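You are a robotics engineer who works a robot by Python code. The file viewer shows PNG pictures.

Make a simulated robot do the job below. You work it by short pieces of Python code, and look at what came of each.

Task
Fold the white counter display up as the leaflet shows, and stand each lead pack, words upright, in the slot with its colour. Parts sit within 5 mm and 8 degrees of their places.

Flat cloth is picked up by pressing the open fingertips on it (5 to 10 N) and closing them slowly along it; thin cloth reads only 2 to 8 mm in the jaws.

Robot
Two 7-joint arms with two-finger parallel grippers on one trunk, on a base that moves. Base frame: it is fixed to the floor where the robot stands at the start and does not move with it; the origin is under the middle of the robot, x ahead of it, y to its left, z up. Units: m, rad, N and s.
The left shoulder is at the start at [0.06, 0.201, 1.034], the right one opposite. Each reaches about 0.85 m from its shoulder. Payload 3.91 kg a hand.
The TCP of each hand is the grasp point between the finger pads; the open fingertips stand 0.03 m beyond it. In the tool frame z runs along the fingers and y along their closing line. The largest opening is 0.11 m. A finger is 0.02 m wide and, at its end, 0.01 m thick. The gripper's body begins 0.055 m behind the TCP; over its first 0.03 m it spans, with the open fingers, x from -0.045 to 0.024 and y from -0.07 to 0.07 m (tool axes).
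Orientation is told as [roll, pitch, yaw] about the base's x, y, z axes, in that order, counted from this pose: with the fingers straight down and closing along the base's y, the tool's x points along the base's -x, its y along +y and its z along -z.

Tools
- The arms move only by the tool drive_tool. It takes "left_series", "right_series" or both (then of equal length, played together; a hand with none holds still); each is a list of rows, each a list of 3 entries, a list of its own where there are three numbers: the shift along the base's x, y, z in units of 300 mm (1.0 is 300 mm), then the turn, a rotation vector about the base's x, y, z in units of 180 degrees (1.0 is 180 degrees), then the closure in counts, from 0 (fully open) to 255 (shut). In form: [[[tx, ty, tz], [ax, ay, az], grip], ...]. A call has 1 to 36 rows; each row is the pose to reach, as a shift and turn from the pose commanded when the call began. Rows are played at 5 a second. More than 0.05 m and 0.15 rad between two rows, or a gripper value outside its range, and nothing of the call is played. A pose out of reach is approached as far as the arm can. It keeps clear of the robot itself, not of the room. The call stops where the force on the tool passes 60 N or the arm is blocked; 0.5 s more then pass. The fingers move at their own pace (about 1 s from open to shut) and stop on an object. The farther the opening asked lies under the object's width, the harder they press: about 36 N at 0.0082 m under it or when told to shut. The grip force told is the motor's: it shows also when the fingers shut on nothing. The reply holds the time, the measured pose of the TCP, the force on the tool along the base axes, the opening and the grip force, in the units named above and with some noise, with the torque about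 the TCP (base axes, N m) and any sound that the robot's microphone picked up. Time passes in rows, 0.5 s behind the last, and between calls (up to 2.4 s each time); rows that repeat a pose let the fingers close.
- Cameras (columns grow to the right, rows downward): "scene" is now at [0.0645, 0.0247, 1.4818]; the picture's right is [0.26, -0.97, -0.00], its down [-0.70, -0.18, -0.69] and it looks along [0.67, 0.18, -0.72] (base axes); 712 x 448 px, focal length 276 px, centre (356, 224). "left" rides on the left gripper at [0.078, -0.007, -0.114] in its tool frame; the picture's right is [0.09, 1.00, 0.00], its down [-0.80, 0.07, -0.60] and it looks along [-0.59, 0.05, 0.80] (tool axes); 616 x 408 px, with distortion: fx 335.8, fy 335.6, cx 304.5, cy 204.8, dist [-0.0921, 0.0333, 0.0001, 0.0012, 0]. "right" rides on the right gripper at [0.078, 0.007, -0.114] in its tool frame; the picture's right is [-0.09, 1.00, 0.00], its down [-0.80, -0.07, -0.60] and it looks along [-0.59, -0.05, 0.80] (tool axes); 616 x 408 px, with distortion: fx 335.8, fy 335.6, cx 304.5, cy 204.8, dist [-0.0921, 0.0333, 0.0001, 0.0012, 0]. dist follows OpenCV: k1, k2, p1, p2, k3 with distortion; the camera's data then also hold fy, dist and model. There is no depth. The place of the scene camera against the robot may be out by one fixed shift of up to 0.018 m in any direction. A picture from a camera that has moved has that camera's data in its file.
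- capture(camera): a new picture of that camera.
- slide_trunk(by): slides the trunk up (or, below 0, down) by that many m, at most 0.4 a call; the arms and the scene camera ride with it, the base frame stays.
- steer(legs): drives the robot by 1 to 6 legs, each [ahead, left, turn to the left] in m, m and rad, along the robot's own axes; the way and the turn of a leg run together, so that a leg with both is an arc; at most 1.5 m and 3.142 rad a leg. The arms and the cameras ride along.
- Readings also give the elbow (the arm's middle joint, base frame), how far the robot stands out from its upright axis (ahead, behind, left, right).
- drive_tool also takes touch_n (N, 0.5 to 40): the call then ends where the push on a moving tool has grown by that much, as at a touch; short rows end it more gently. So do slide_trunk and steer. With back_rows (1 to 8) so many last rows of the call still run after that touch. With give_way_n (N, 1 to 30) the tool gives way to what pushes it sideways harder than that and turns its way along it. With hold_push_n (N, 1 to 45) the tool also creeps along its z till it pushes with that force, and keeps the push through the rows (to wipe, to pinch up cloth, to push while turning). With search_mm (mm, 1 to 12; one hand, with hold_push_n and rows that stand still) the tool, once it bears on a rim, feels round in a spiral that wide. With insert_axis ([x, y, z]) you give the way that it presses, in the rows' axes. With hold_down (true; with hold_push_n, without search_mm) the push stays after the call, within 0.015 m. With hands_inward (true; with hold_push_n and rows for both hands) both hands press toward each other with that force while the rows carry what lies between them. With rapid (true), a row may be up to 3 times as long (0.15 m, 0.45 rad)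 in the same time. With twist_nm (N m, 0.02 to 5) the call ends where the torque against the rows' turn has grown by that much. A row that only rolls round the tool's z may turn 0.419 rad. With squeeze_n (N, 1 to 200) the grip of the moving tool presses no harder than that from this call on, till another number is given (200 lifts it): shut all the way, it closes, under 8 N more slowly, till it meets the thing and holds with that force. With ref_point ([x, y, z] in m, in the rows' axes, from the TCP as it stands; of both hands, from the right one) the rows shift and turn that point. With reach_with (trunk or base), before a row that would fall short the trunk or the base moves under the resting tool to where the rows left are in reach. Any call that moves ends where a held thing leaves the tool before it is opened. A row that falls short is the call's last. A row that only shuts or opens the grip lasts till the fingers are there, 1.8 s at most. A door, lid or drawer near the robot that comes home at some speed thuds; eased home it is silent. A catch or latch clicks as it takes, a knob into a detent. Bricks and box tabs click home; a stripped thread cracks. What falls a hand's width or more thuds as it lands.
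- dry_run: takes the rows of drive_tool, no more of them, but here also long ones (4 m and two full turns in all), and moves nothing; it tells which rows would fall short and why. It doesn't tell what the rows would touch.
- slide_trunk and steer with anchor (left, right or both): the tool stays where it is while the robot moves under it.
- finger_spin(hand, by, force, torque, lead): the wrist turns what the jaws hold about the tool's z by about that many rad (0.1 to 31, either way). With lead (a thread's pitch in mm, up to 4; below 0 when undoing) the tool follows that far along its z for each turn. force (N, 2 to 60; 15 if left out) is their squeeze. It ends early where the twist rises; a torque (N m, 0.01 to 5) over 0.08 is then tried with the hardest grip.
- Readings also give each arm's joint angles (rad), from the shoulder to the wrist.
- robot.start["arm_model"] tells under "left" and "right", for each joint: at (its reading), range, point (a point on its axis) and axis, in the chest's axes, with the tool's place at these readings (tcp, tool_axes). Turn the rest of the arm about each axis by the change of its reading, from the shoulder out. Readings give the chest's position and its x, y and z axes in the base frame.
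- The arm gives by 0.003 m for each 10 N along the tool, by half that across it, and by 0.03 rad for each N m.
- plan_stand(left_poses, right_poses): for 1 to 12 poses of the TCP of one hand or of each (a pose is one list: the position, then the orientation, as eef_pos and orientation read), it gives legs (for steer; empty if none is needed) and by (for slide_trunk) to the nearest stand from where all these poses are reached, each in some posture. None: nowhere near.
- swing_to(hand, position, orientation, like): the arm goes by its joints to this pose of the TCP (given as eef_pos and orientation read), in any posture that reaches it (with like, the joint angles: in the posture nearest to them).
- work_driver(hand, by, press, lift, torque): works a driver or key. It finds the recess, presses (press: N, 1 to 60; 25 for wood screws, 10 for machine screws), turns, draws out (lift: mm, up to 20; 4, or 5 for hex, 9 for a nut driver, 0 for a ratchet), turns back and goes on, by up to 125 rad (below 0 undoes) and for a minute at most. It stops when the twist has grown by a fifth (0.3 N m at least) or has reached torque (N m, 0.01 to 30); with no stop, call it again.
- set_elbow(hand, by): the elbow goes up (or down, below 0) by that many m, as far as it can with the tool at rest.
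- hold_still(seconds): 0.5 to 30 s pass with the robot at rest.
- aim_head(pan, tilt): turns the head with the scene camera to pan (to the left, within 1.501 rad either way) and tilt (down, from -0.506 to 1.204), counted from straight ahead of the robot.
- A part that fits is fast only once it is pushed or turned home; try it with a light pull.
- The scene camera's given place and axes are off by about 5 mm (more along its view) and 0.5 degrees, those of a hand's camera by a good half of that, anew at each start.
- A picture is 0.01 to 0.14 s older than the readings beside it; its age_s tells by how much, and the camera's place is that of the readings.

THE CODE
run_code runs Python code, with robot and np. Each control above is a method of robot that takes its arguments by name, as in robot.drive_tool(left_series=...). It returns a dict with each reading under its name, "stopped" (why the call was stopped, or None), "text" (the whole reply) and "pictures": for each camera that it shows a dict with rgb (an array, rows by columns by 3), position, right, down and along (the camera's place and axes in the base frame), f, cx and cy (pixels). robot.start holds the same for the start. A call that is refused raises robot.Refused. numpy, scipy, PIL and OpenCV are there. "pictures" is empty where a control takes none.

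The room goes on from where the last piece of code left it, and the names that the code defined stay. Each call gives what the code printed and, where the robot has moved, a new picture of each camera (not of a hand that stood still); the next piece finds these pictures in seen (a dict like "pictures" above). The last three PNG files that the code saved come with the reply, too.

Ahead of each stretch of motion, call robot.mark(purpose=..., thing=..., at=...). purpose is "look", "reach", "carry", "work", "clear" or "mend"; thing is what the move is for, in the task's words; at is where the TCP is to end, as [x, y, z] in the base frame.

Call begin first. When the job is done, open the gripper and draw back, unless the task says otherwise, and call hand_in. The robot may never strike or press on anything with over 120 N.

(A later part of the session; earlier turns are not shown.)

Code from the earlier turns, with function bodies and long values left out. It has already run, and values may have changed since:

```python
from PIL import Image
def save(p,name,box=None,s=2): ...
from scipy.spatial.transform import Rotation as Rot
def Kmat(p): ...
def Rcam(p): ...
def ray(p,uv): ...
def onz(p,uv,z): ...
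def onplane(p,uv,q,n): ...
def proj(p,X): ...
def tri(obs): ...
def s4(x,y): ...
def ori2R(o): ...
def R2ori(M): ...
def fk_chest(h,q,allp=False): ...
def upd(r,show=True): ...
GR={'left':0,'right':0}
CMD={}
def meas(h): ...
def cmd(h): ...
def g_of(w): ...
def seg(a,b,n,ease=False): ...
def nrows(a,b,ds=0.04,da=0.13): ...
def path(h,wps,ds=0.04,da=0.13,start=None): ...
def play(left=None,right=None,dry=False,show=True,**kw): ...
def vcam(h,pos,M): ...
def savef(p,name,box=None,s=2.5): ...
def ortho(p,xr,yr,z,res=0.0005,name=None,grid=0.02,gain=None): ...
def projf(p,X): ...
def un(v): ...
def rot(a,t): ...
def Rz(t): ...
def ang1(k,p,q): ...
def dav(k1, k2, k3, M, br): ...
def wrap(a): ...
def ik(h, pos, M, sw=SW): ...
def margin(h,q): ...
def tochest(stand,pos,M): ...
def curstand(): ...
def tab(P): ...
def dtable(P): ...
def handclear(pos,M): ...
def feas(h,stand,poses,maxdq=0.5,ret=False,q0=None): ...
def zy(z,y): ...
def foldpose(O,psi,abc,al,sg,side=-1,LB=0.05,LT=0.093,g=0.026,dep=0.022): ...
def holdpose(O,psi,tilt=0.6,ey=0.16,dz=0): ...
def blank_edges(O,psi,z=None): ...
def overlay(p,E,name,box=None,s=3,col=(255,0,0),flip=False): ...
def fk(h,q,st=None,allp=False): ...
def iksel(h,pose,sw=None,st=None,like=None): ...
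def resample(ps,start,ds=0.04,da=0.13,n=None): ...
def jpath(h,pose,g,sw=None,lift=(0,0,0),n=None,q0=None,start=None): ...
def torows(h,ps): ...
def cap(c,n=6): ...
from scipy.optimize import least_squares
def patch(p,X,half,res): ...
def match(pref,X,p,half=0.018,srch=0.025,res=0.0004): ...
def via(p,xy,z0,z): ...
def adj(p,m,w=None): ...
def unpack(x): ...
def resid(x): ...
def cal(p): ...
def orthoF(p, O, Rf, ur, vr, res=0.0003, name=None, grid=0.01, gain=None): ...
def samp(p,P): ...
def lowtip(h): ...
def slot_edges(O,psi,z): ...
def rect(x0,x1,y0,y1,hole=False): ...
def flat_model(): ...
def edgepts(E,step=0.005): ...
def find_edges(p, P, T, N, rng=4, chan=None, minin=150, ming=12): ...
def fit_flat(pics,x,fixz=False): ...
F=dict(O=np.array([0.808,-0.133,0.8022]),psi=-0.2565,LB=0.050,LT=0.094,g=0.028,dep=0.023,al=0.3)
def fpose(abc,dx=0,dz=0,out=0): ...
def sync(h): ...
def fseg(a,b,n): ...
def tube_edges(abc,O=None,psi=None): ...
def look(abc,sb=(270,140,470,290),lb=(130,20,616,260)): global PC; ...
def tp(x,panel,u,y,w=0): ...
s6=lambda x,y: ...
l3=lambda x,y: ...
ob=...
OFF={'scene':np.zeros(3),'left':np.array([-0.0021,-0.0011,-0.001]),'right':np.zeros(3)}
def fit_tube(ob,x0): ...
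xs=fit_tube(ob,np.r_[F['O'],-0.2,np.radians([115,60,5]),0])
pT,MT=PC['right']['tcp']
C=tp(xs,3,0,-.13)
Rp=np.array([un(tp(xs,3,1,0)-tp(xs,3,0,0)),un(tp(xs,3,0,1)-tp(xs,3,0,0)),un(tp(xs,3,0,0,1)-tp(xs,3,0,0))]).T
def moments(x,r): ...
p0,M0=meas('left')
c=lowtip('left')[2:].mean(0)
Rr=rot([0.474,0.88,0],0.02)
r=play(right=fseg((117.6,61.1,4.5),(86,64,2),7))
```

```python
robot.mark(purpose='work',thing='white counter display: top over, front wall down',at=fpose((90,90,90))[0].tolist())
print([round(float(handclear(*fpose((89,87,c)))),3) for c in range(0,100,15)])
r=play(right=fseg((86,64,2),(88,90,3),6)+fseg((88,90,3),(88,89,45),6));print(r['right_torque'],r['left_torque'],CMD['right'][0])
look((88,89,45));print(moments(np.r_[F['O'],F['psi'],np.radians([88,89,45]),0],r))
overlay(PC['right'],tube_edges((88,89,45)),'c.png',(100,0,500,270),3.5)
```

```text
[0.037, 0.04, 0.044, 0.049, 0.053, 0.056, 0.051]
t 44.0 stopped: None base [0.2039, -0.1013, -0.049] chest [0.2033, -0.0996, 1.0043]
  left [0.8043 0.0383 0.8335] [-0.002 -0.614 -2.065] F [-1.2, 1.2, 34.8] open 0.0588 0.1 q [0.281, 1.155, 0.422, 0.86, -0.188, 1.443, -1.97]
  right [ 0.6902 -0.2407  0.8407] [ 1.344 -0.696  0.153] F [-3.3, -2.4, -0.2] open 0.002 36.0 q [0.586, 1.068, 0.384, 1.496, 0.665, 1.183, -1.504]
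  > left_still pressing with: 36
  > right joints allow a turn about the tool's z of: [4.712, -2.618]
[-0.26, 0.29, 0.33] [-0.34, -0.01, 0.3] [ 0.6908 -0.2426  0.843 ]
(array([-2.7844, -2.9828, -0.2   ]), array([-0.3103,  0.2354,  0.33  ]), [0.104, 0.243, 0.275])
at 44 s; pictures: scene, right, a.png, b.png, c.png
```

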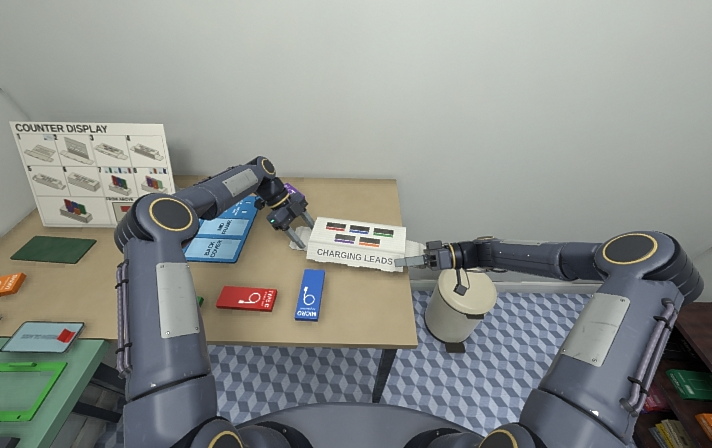

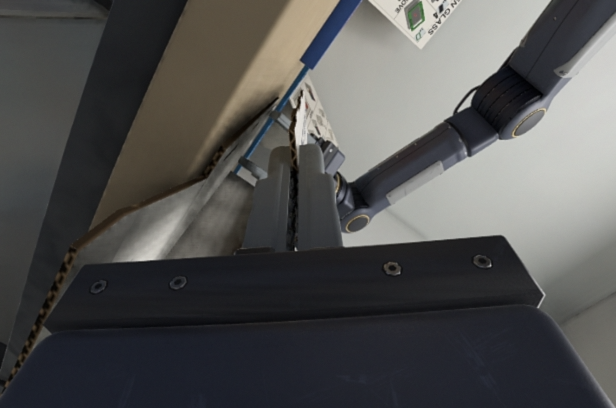

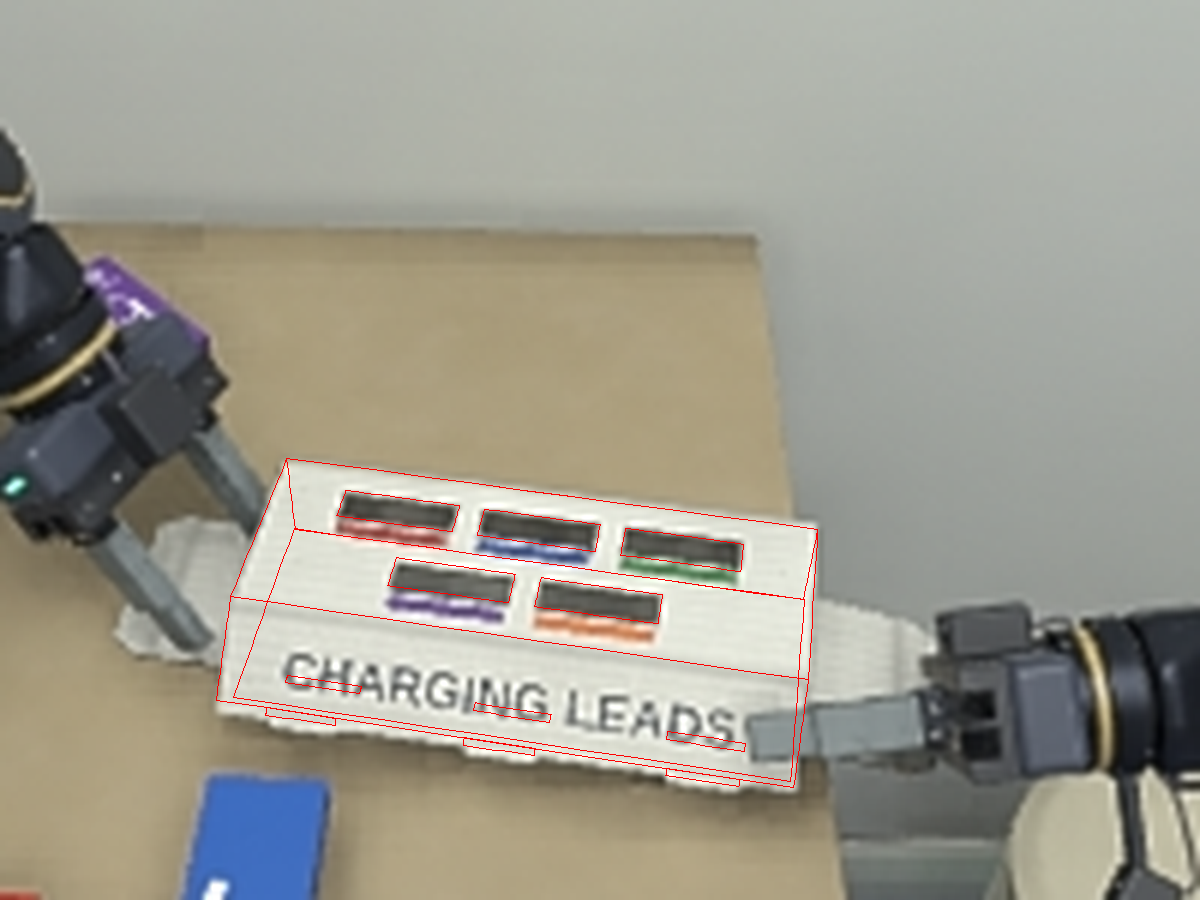

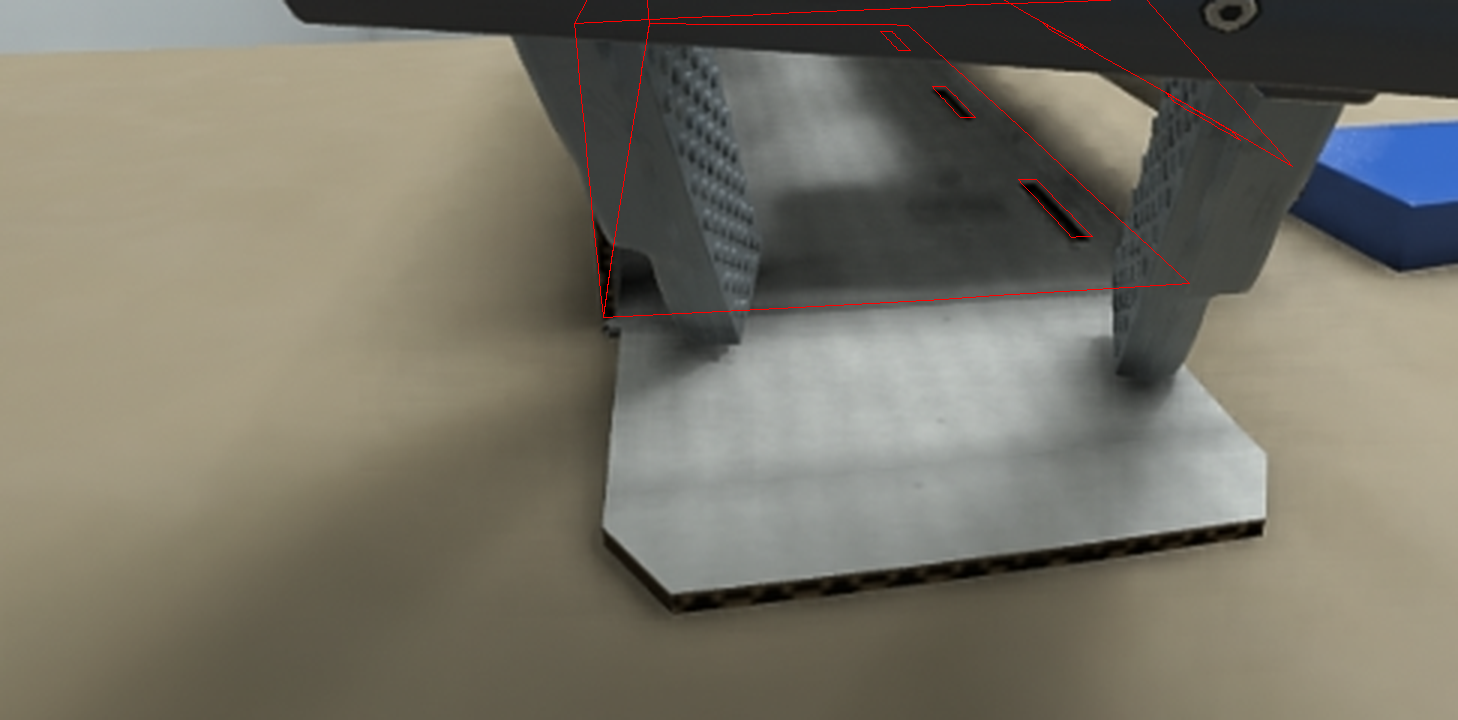

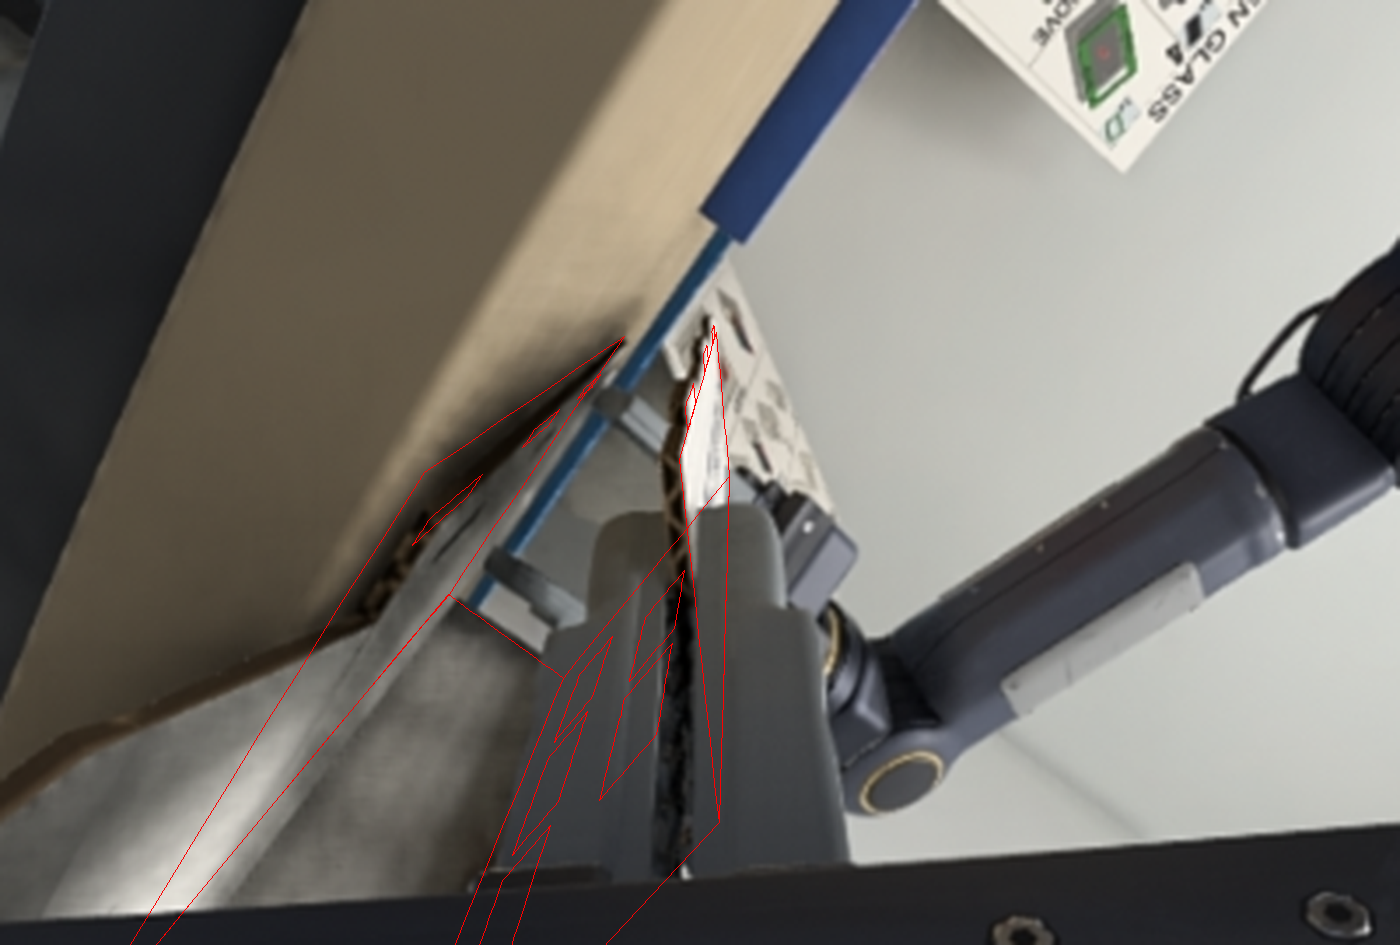

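```python
def saveg(p,name,box,s,g=0.6,rotate=0):
    im=Image.fromarray(((p['rgb']/255.)**g*255).astype(np.uint8)).crop(box);im=im.resize((int(im.width*s),int(im.height*s)),Image.LANCZOS);im.rotate(rotate,expand=True).save(name)
saveg(PC['right'],'a.png',(170,70,330,210),8);saveg(PC['right'],'b.png',(0,100,330,408),4);save(PC['scene'],'c.png',(290,205,450,285),10)
print(PC['right']['position'],PC['right']['tcp'][0])
```

```text
[ 0.6248 -0.3627  0.8167] [ 0.6911 -0.2425  0.8413]
at 44 s; pictures: a.png, b.png, c.png
```

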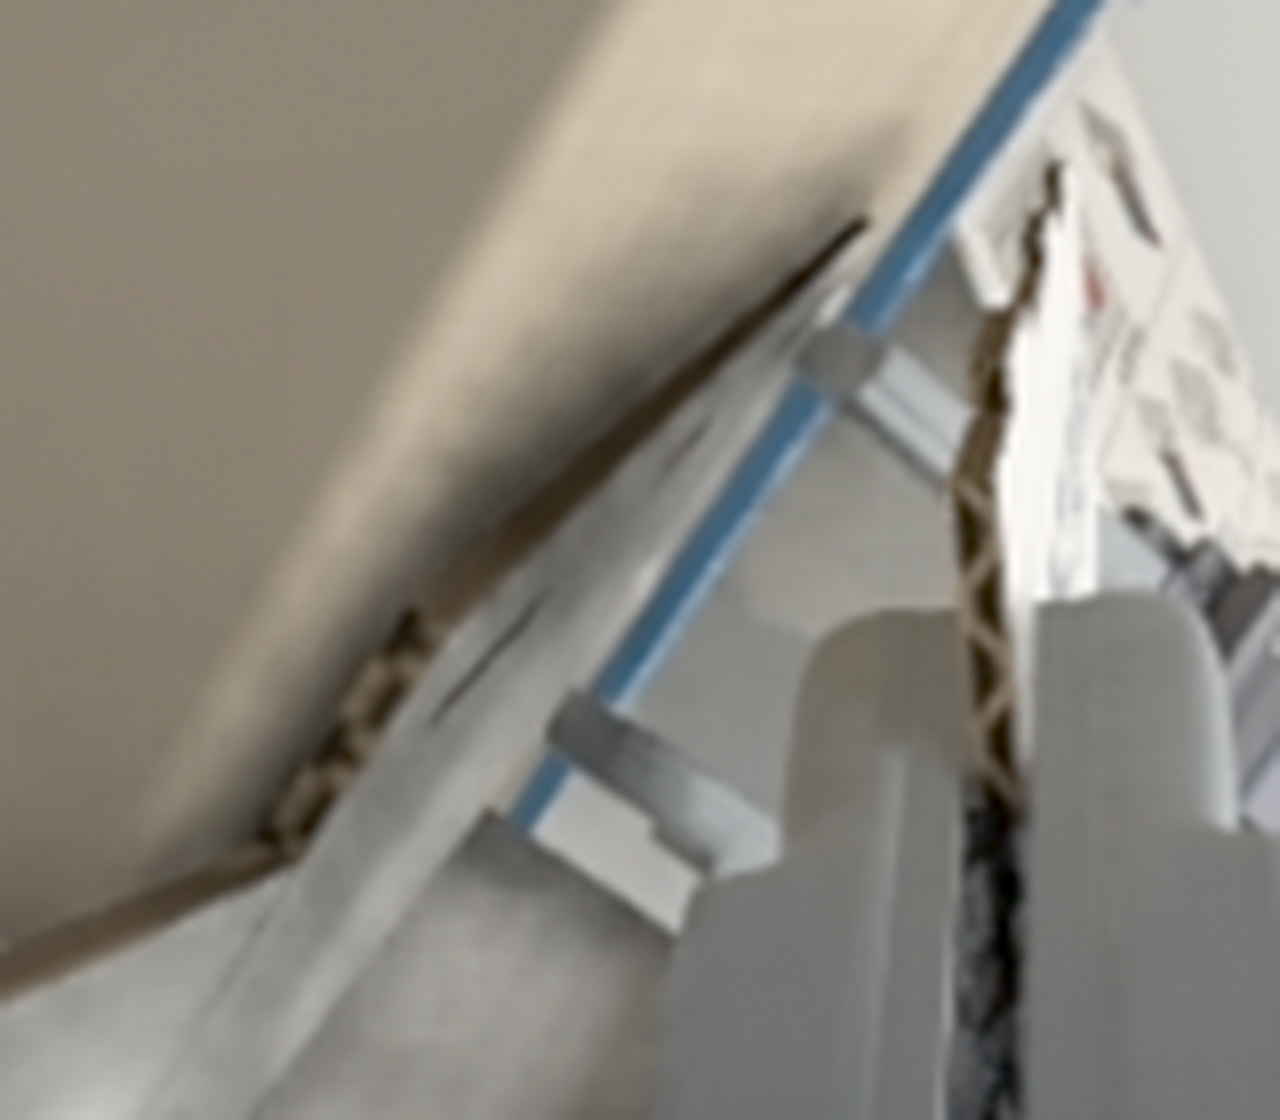

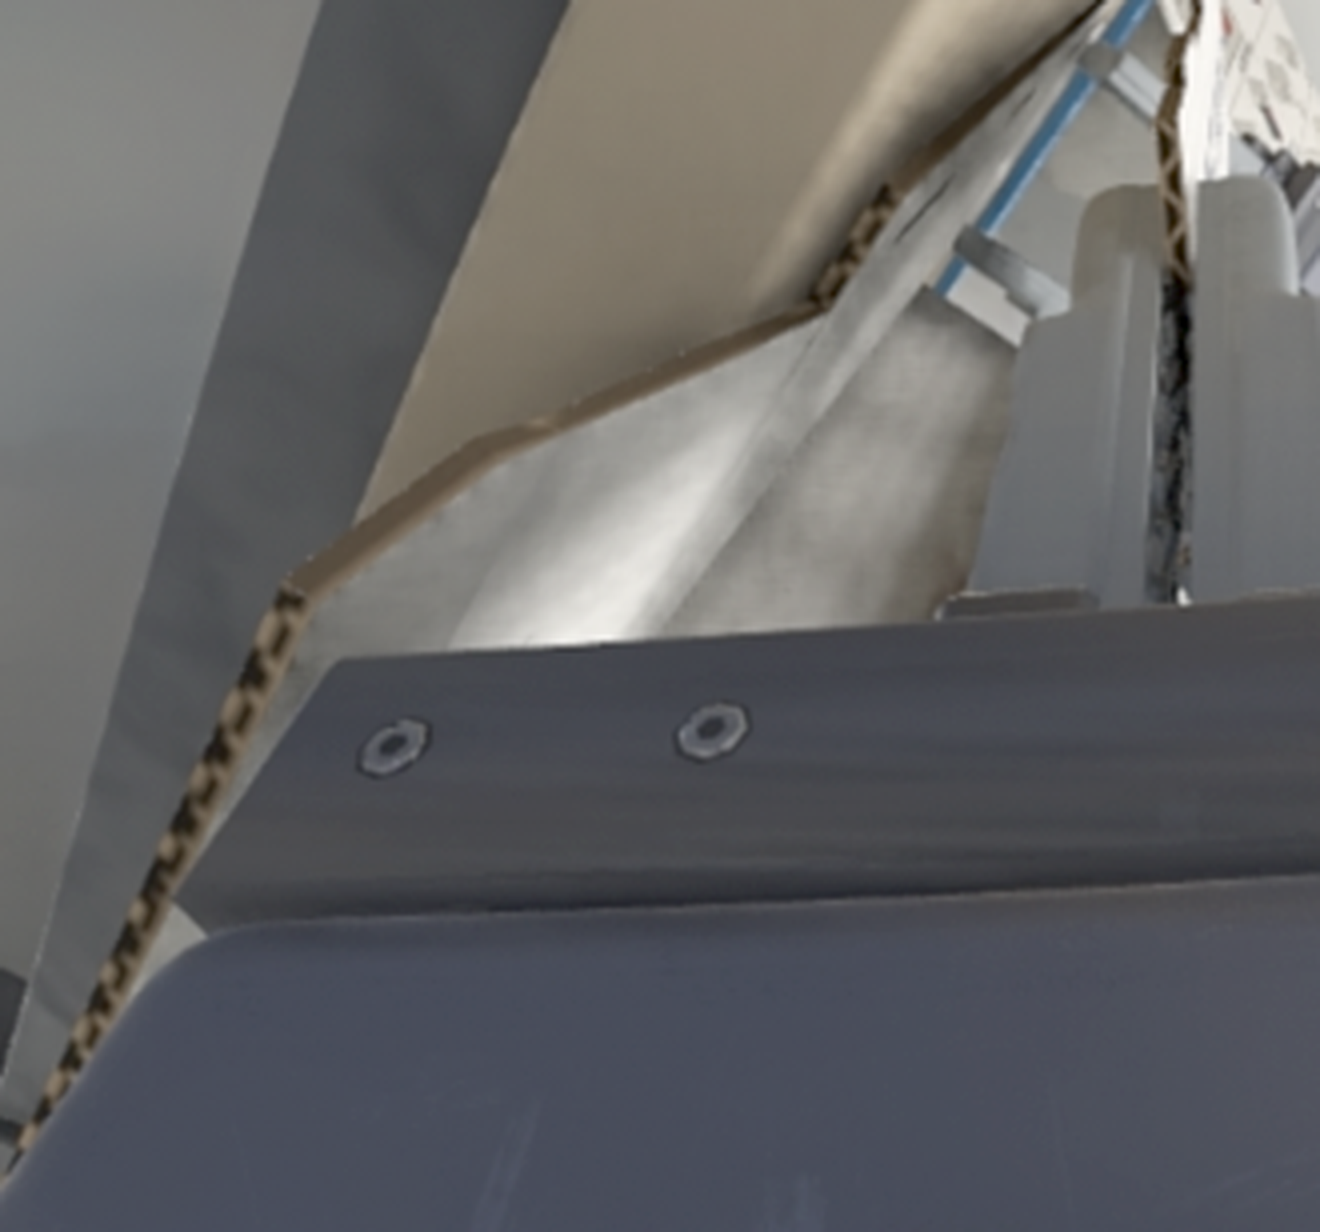

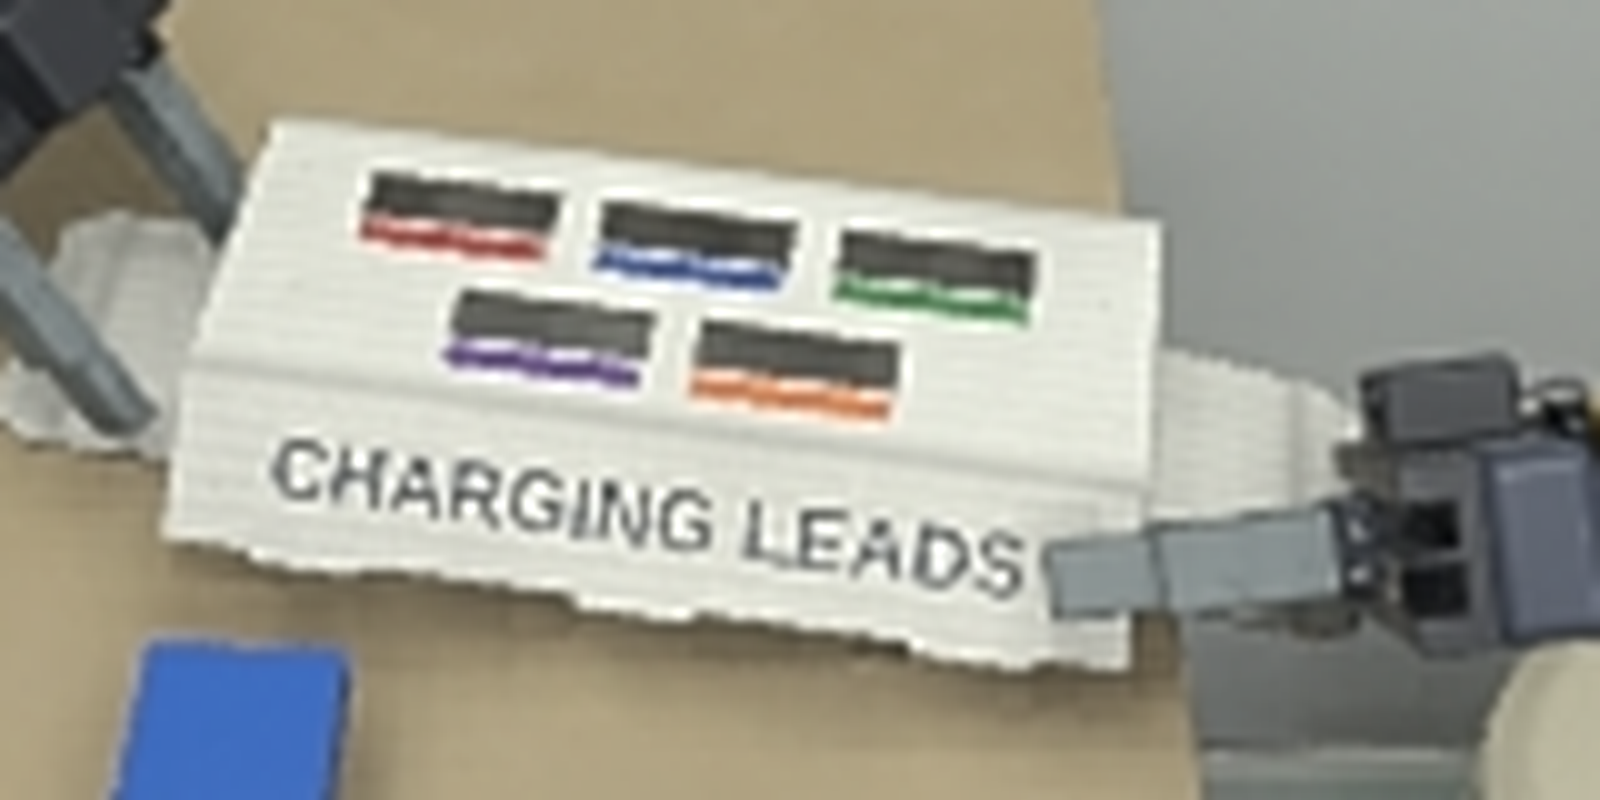

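```python
r8=lambda x,y:(170+x/8-.5,70+y/8-.5);s10=lambda x,y:(290+x/10-.5,205+y/10-.5)
ob=[('scene',s10(275,120),(2,0,.13,-.0014)),('scene',s10(1163,223),(2,0,-.13,-.0014)),('scene',s10(162,535),(3,.0472,.13,-.0014)),('scene',s10(1132,667),(3,.0472,-.13,-.0014)),
('scene',s10(464,203),(2,.0255,.068,-.0014)),('scene',s10(698,232),(2,.0255,0,-.0014)),('scene',s10(936,262),(2,.0255,-.068,-.0014)),('scene',s10(553,322),(2,.065,.034,-.0014)),('scene',s10(797,353),(2,.065,-.034,-.0014)),
('right',r8(440,635),(0,-.1083,-.1305,.0014)),('right',r8(872,224),(0,-.1083,.1305,.0014)),('right',r8(428,726),(0,-.0944,-.1085,.0014)),('right',r8(545,597),(0,-.0944,-.0725,.0014)),('right',r8(976,478),(3,.0472,-.13,0)),('right',r8(1057,163),(3,.0472,.13,0)),('right',r8(488,810),(1,.0014,.13,.0014)),
('left',l3(673,595),(0,-.0105,.1975,.0014)),('left',l3(1264,520),(0,-.084,.1975,.0014)),('left',l3(1029,183),(0,-.0944,.0725,.0014)),('left',l3(1081,238),(0,-.0944,.1085,.0014)),('left',l3(939,88),(0,-.0944,-.018,.0014)),('left',l3(968,117),(0,-.0944,.018,.0014))]
ob=[o for o in ob if not(o[0]=='left' and o[2][2]>.19)]
xs=fit_tube(ob,np.r_[F['O'],-0.19,np.radians([88,92,45]),0])
def gripinfo(xs):
    pT,MT=PC['right']['tcp'];C=tp(xs,3,0,-.13);Rp=np.array([un(tp(xs,3,1,0)-tp(xs,3,0,0)),un(tp(xs,3,0,1)-tp(xs,3,0,0)),un(tp(xs,3,0,0,1)-tp(xs,3,0,0))]).T
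    print('tip in panel',Rp.T@(pT+0.03*MT[:,2]-C),'z',Rp.T@MT[:,2],'y',Rp.T@MT[:,1])
gripinfo(xs)
```

```text
[ 0.8234 -0.1282  0.8027 -0.1815] [91.4719 88.3224 42.2443 -0.847 ] [-0.3 -0.3 -0.2 -0.3 -0.1  0.1 -0.7 -0.1 -0.5  0.1 -0.3  0.  -0.1 -0.1 -0.3  0.  -0.1 -0.   2.  -1.1 -0.3 -0.7 -1.2  0.1 -1.3  0.4 -0.1 -0.   0.2  0.1 -1.7
 -1.4  0.6  1.3 -0.5  0.1  0.6  1.7  0.3  0.8]
tip in panel [0.0272 0.0222 0.0005] z [ 0.2443  0.9697 -0.007 ] y [-0.007  -0.0055 -1.    ]
at 44 s; pictures: none, as the robot has not moved
```

```python
F.update(O=np.array([0.8230,-0.1284,0.8012]),psi=-0.185,al=0.247)
print([round(float(handclear(*fpose((90,83,c)))),3) for c in (90,100,115)])
ps=fseg((90,89,43),(90,83,72),4)+fseg((90,83,72),(90,83,113),6)+fseg((90,83,113),(90,84.5,95.5),3)
play(right=ps,dry=True)
r=play(right=ps);print(r['right_torque'],r['left_torque'],CMD['right'][0])
look((90,84.5,95.5),lb=(170,130,370,250));print(moments(np.r_[F['O'],F['psi'],np.radians([90,84.5,95.5]),0],r))
save(PC['scene'],'a.png',(290,205,450,285),10);saveg(PC['left'],'b.png',(170,130,370,250),7,rotate=180)
```

```text
[0.057, 0.049, 0.043]
every row is in reach
t 47.1 stopped: None base [0.2039, -0.1013, -0.049] chest [0.203, -0.0991, 1.0043]
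  left [0.8043 0.0383 0.8335] [-0.002 -0.616 -2.065] F [-1.3, 1.6, 36.0] open 0.0588 0.1 q [0.281, 1.155, 0.422, 0.86, -0.188, 1.443, -1.97]
  right [ 0.7074 -0.2444  0.8392] [-0.012 -1.323  1.397] F [-1.8, -0.4, 0.6] open 0.0017 35.8 q [0.731, 1.065, 0.585, 1.599, 0.59, 0.887, -2.281]
  > left_still pressing with: 36
  > right joints allow a turn about the tool's z of: [5.585, -1.92]
[-0.24, 0.1, 0.09] [-0.36, -0.03, 0.4] [ 0.7058 -0.2459  0.8403]
(array([-1.6957, -0.7243,  0.6   ]), array([-0.2543,  0.0541,  0.09  ]), [0.045, 0.13, 0.089])
at 47 s; pictures: scene, right, a.png, b.png
```

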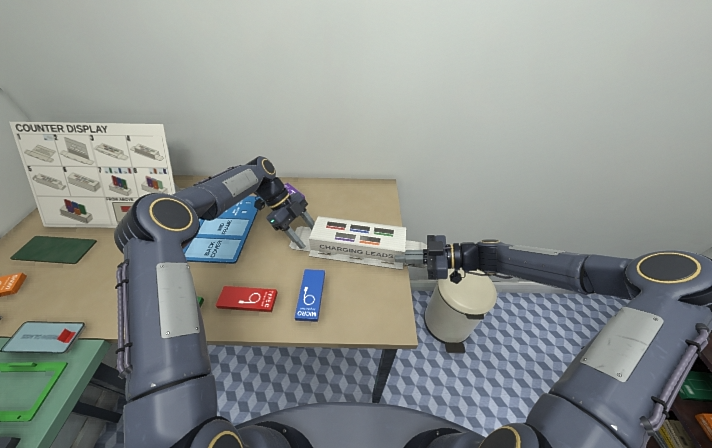

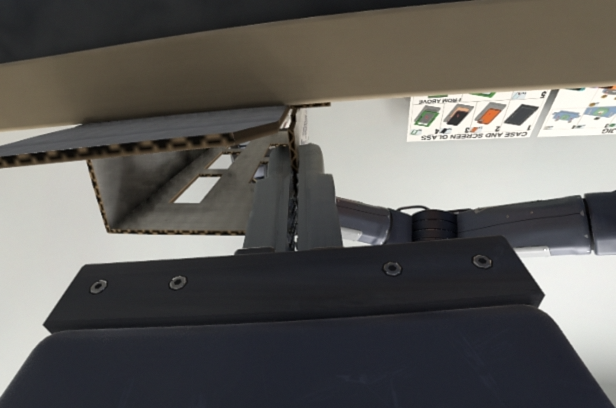

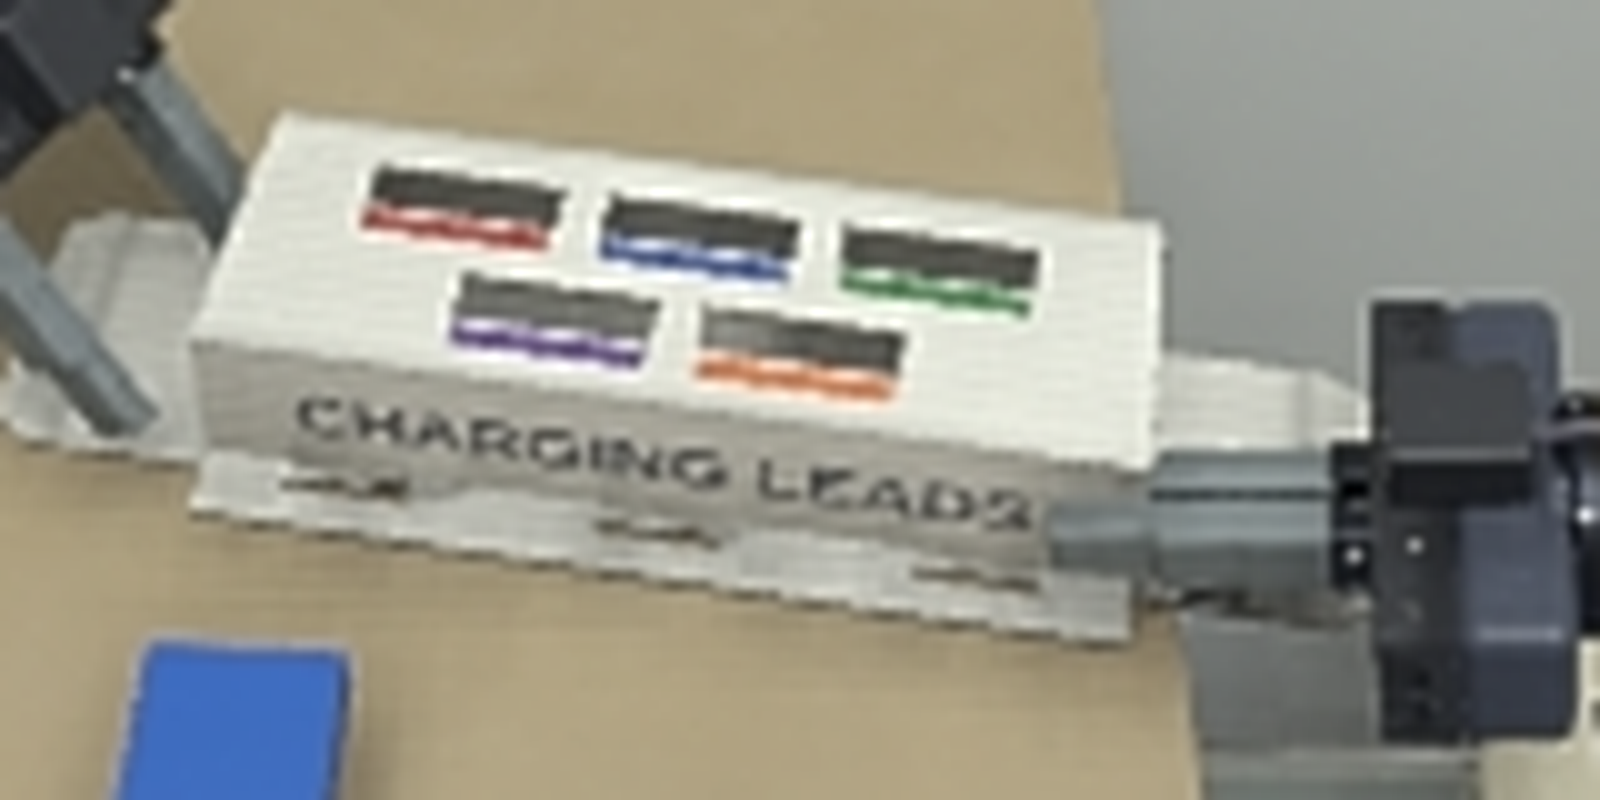

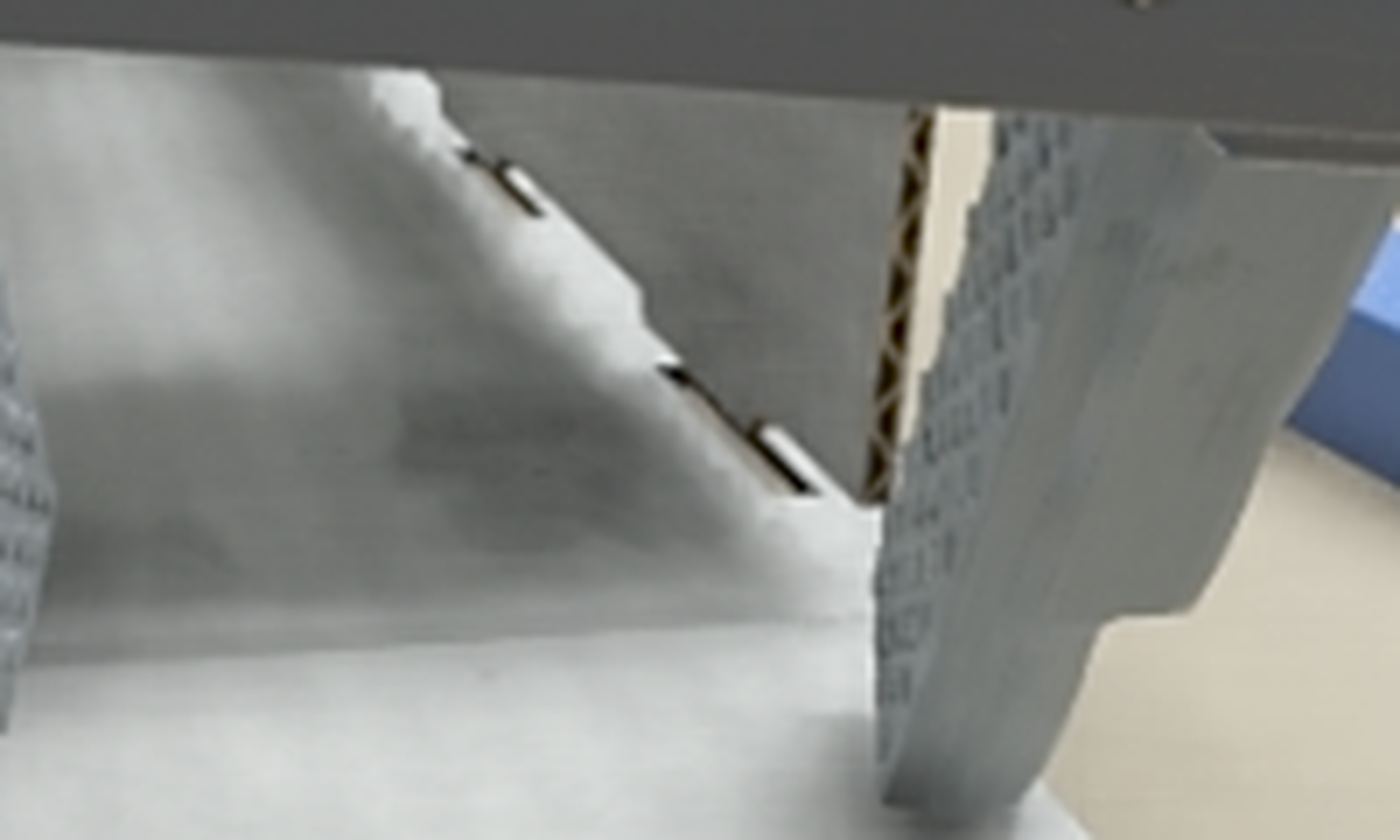

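```python
l7=lambda x,y:(370-x/7-.5,250-y/7-.5)
Lc=PC['left'];Rp=Rz(-0.186)
for zt in(0.8015,0.8025):
    s1,s2,s3,s4_=[onz(Lc,l7(*v),zt) for v in[(795,493),(668,364),(530,214),(465,150)]]
    ey=un(s1-s4_);ex=np.cross(ey,[0,0,1]);c=onplane(Lc,l7(876,503),s1+ey*0.0215,ey);u=onplane(Lc,l7(923,110),s1+ey*0.0215,ey)
    print(np.arctan2(-ey[0],ey[1]),np.linalg.norm(s1-s2),np.linalg.norm(s1-s4_),'corner',(c-s1)@ex,c[2]-zt,'upper',(u-s1)@ex,u[2]-zt)
saveg(PC['right'],'a.png',(250,85,350,165),14,rotate=180)
```

```text
-0.18059170735808783 0.03435472616079562 0.12100340652005961 corner 0.0024945620529346906 0.008287529734390064 upper 0.0024085686728759284 0.04061503810529021
-0.18059170735808766 0.03392571510649493 0.1194923538991721 corner 0.002595489023210957 0.008305252392782903 upper 0.002510714695405481 0.04017448220902775
at 47 s; pictures: a.png
```

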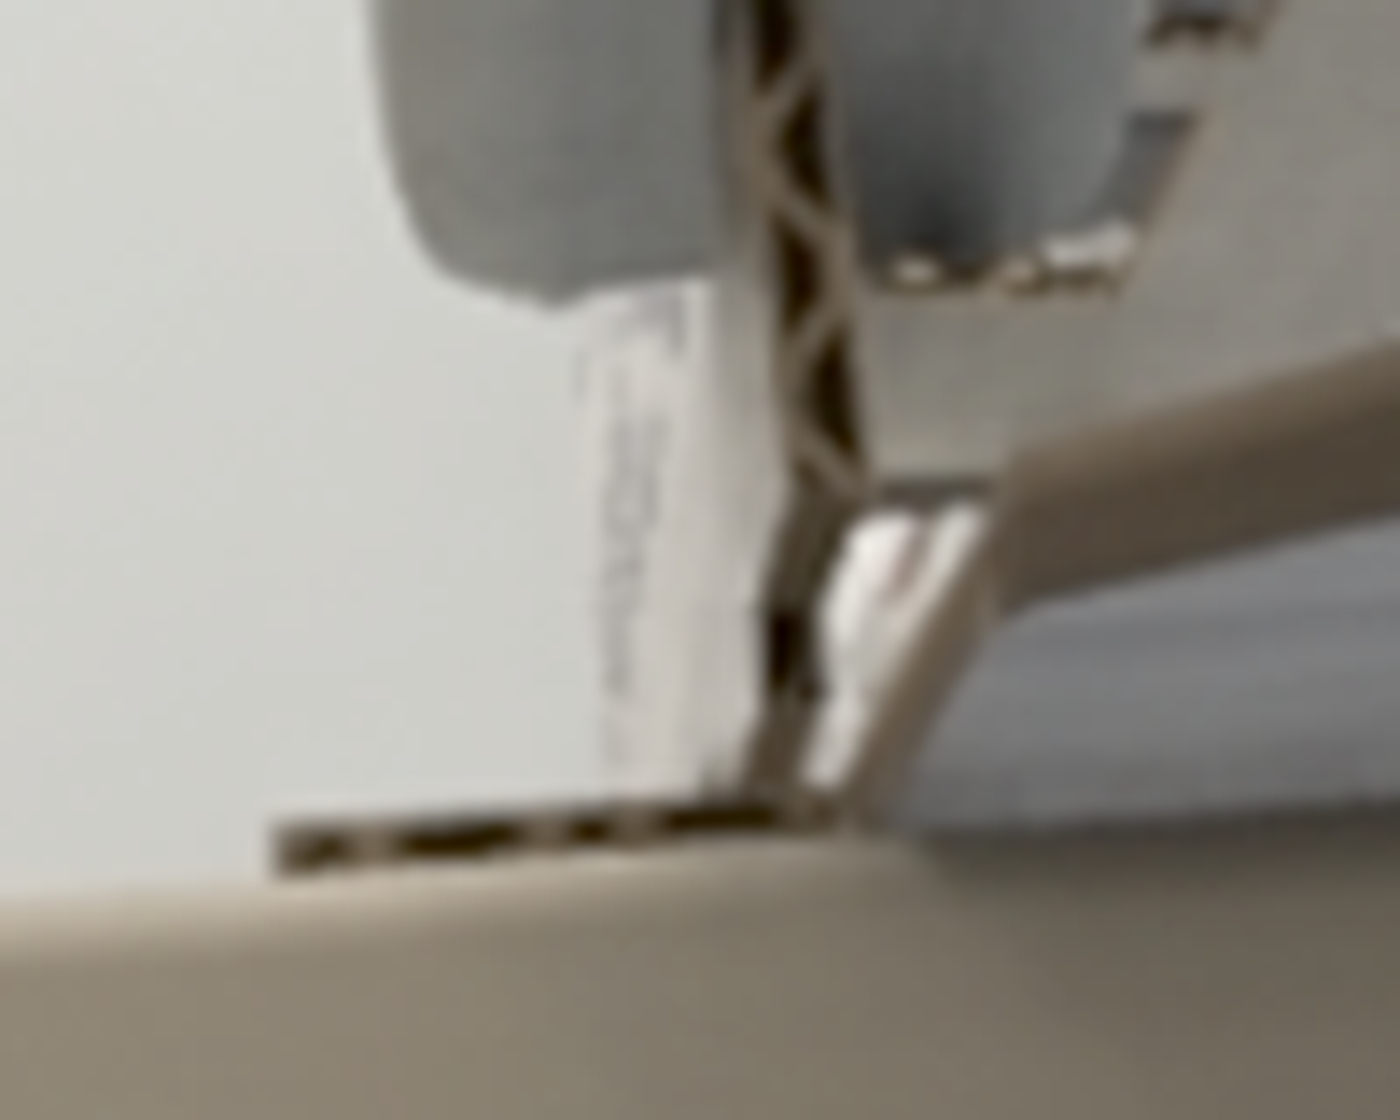

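```python
r14=lambda x,y:(350-x/14-.5,165-y/14-.5)
Rc=PC['right'];Rp=Rz(-0.183);q=F['O']+Rp@[0,-.13,0]
a,b,c=[Rp.T@(onplane(Rc,r14(*v),q,Rp[:,1])-F['O']) for v in[(275,822),(826,492),(835,795)]];print(a,b,c,'wall-slit',b[0]-a[0]-0.0139)
print(Rp.T@(Rc['position']-F['O']))
q=F['O']+Rp@[c[0],0,0];print('flap',Rp.T@(onplane(Rc,r14(1015,450),q,Rp[:,0])-F['O']))
q=F['O']+Rp@[0,-.196,0];print('tuck tip',[Rp.T@(onplane(Rc,uv,q,Rp[:,1])-F['O']) for uv in[(233,138),(5,161)]])
```

```text
[-0.1077 -0.13    0.002 ] [-0.0914 -0.13    0.0098] [-0.0921 -0.13    0.0014] wall-slit 0.002366975084646377
[-0.1012 -0.2652 -0.0122]
flap [-0.0921 -0.1842  0.0014]
tuck tip [array([-0.0841, -0.196 , -0.0002]), array([-0.0306, -0.196 , -0.0004])]
at 47 s; pictures: none, as the robot has not moved
```

```python
p0,M0=cmd('right');ex=Rz(-0.183)[:,0]
robot.mark(purpose='work',thing='white counter display: tabs into the slits',at=(p0-0.0024*ex-[0,0,0.009]).tolist())
ps=[(p0-0.0024*ex-[0,0,dz],M0,255) for dz in(0.002,0.004,0.006,0.008,0.0095,0.011,0.012)]
r=play(right=ps,touch_n=14);print(r['right_torque'])
look((90,90,90))
save(PC['scene'],'a.png',(290,205,450,285),10);saveg(PC['left'],'b.png',(170,130,370,250),7,rotate=180);saveg(PC['right'],'c.png',(250,85,350,165),14,rotate=180)
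```

```text
t 48.7 stopped: None base [0.2039, -0.1013, -0.049] chest [0.2031, -0.1003, 1.0038]
  left [0.8043 0.0383 0.8335] [-0.002 -0.614 -2.065] F [1.1, 1.7, 34.1] open 0.0588 0.1 q [0.281, 1.157, 0.422, 0.859, -0.19, 1.443, -1.97]
  right [ 0.7053 -0.2442  0.83  ] [-0.054 -1.324  1.44 ] F [-4.4, -2.1, 8.3] open 0.0017 36.0 q [0.74, 1.084, 0.583, 1.599, 0.583, 0.878, -2.307]
  > left_still pressing with: 36
  > right joints allow a turn about the tool's z of: [5.585, -1.745]
  > heard: click, click, click
[-0.14, -0.19, 0.04]
at 49 s; pictures: scene, right, a.png, b.png, c.png
```

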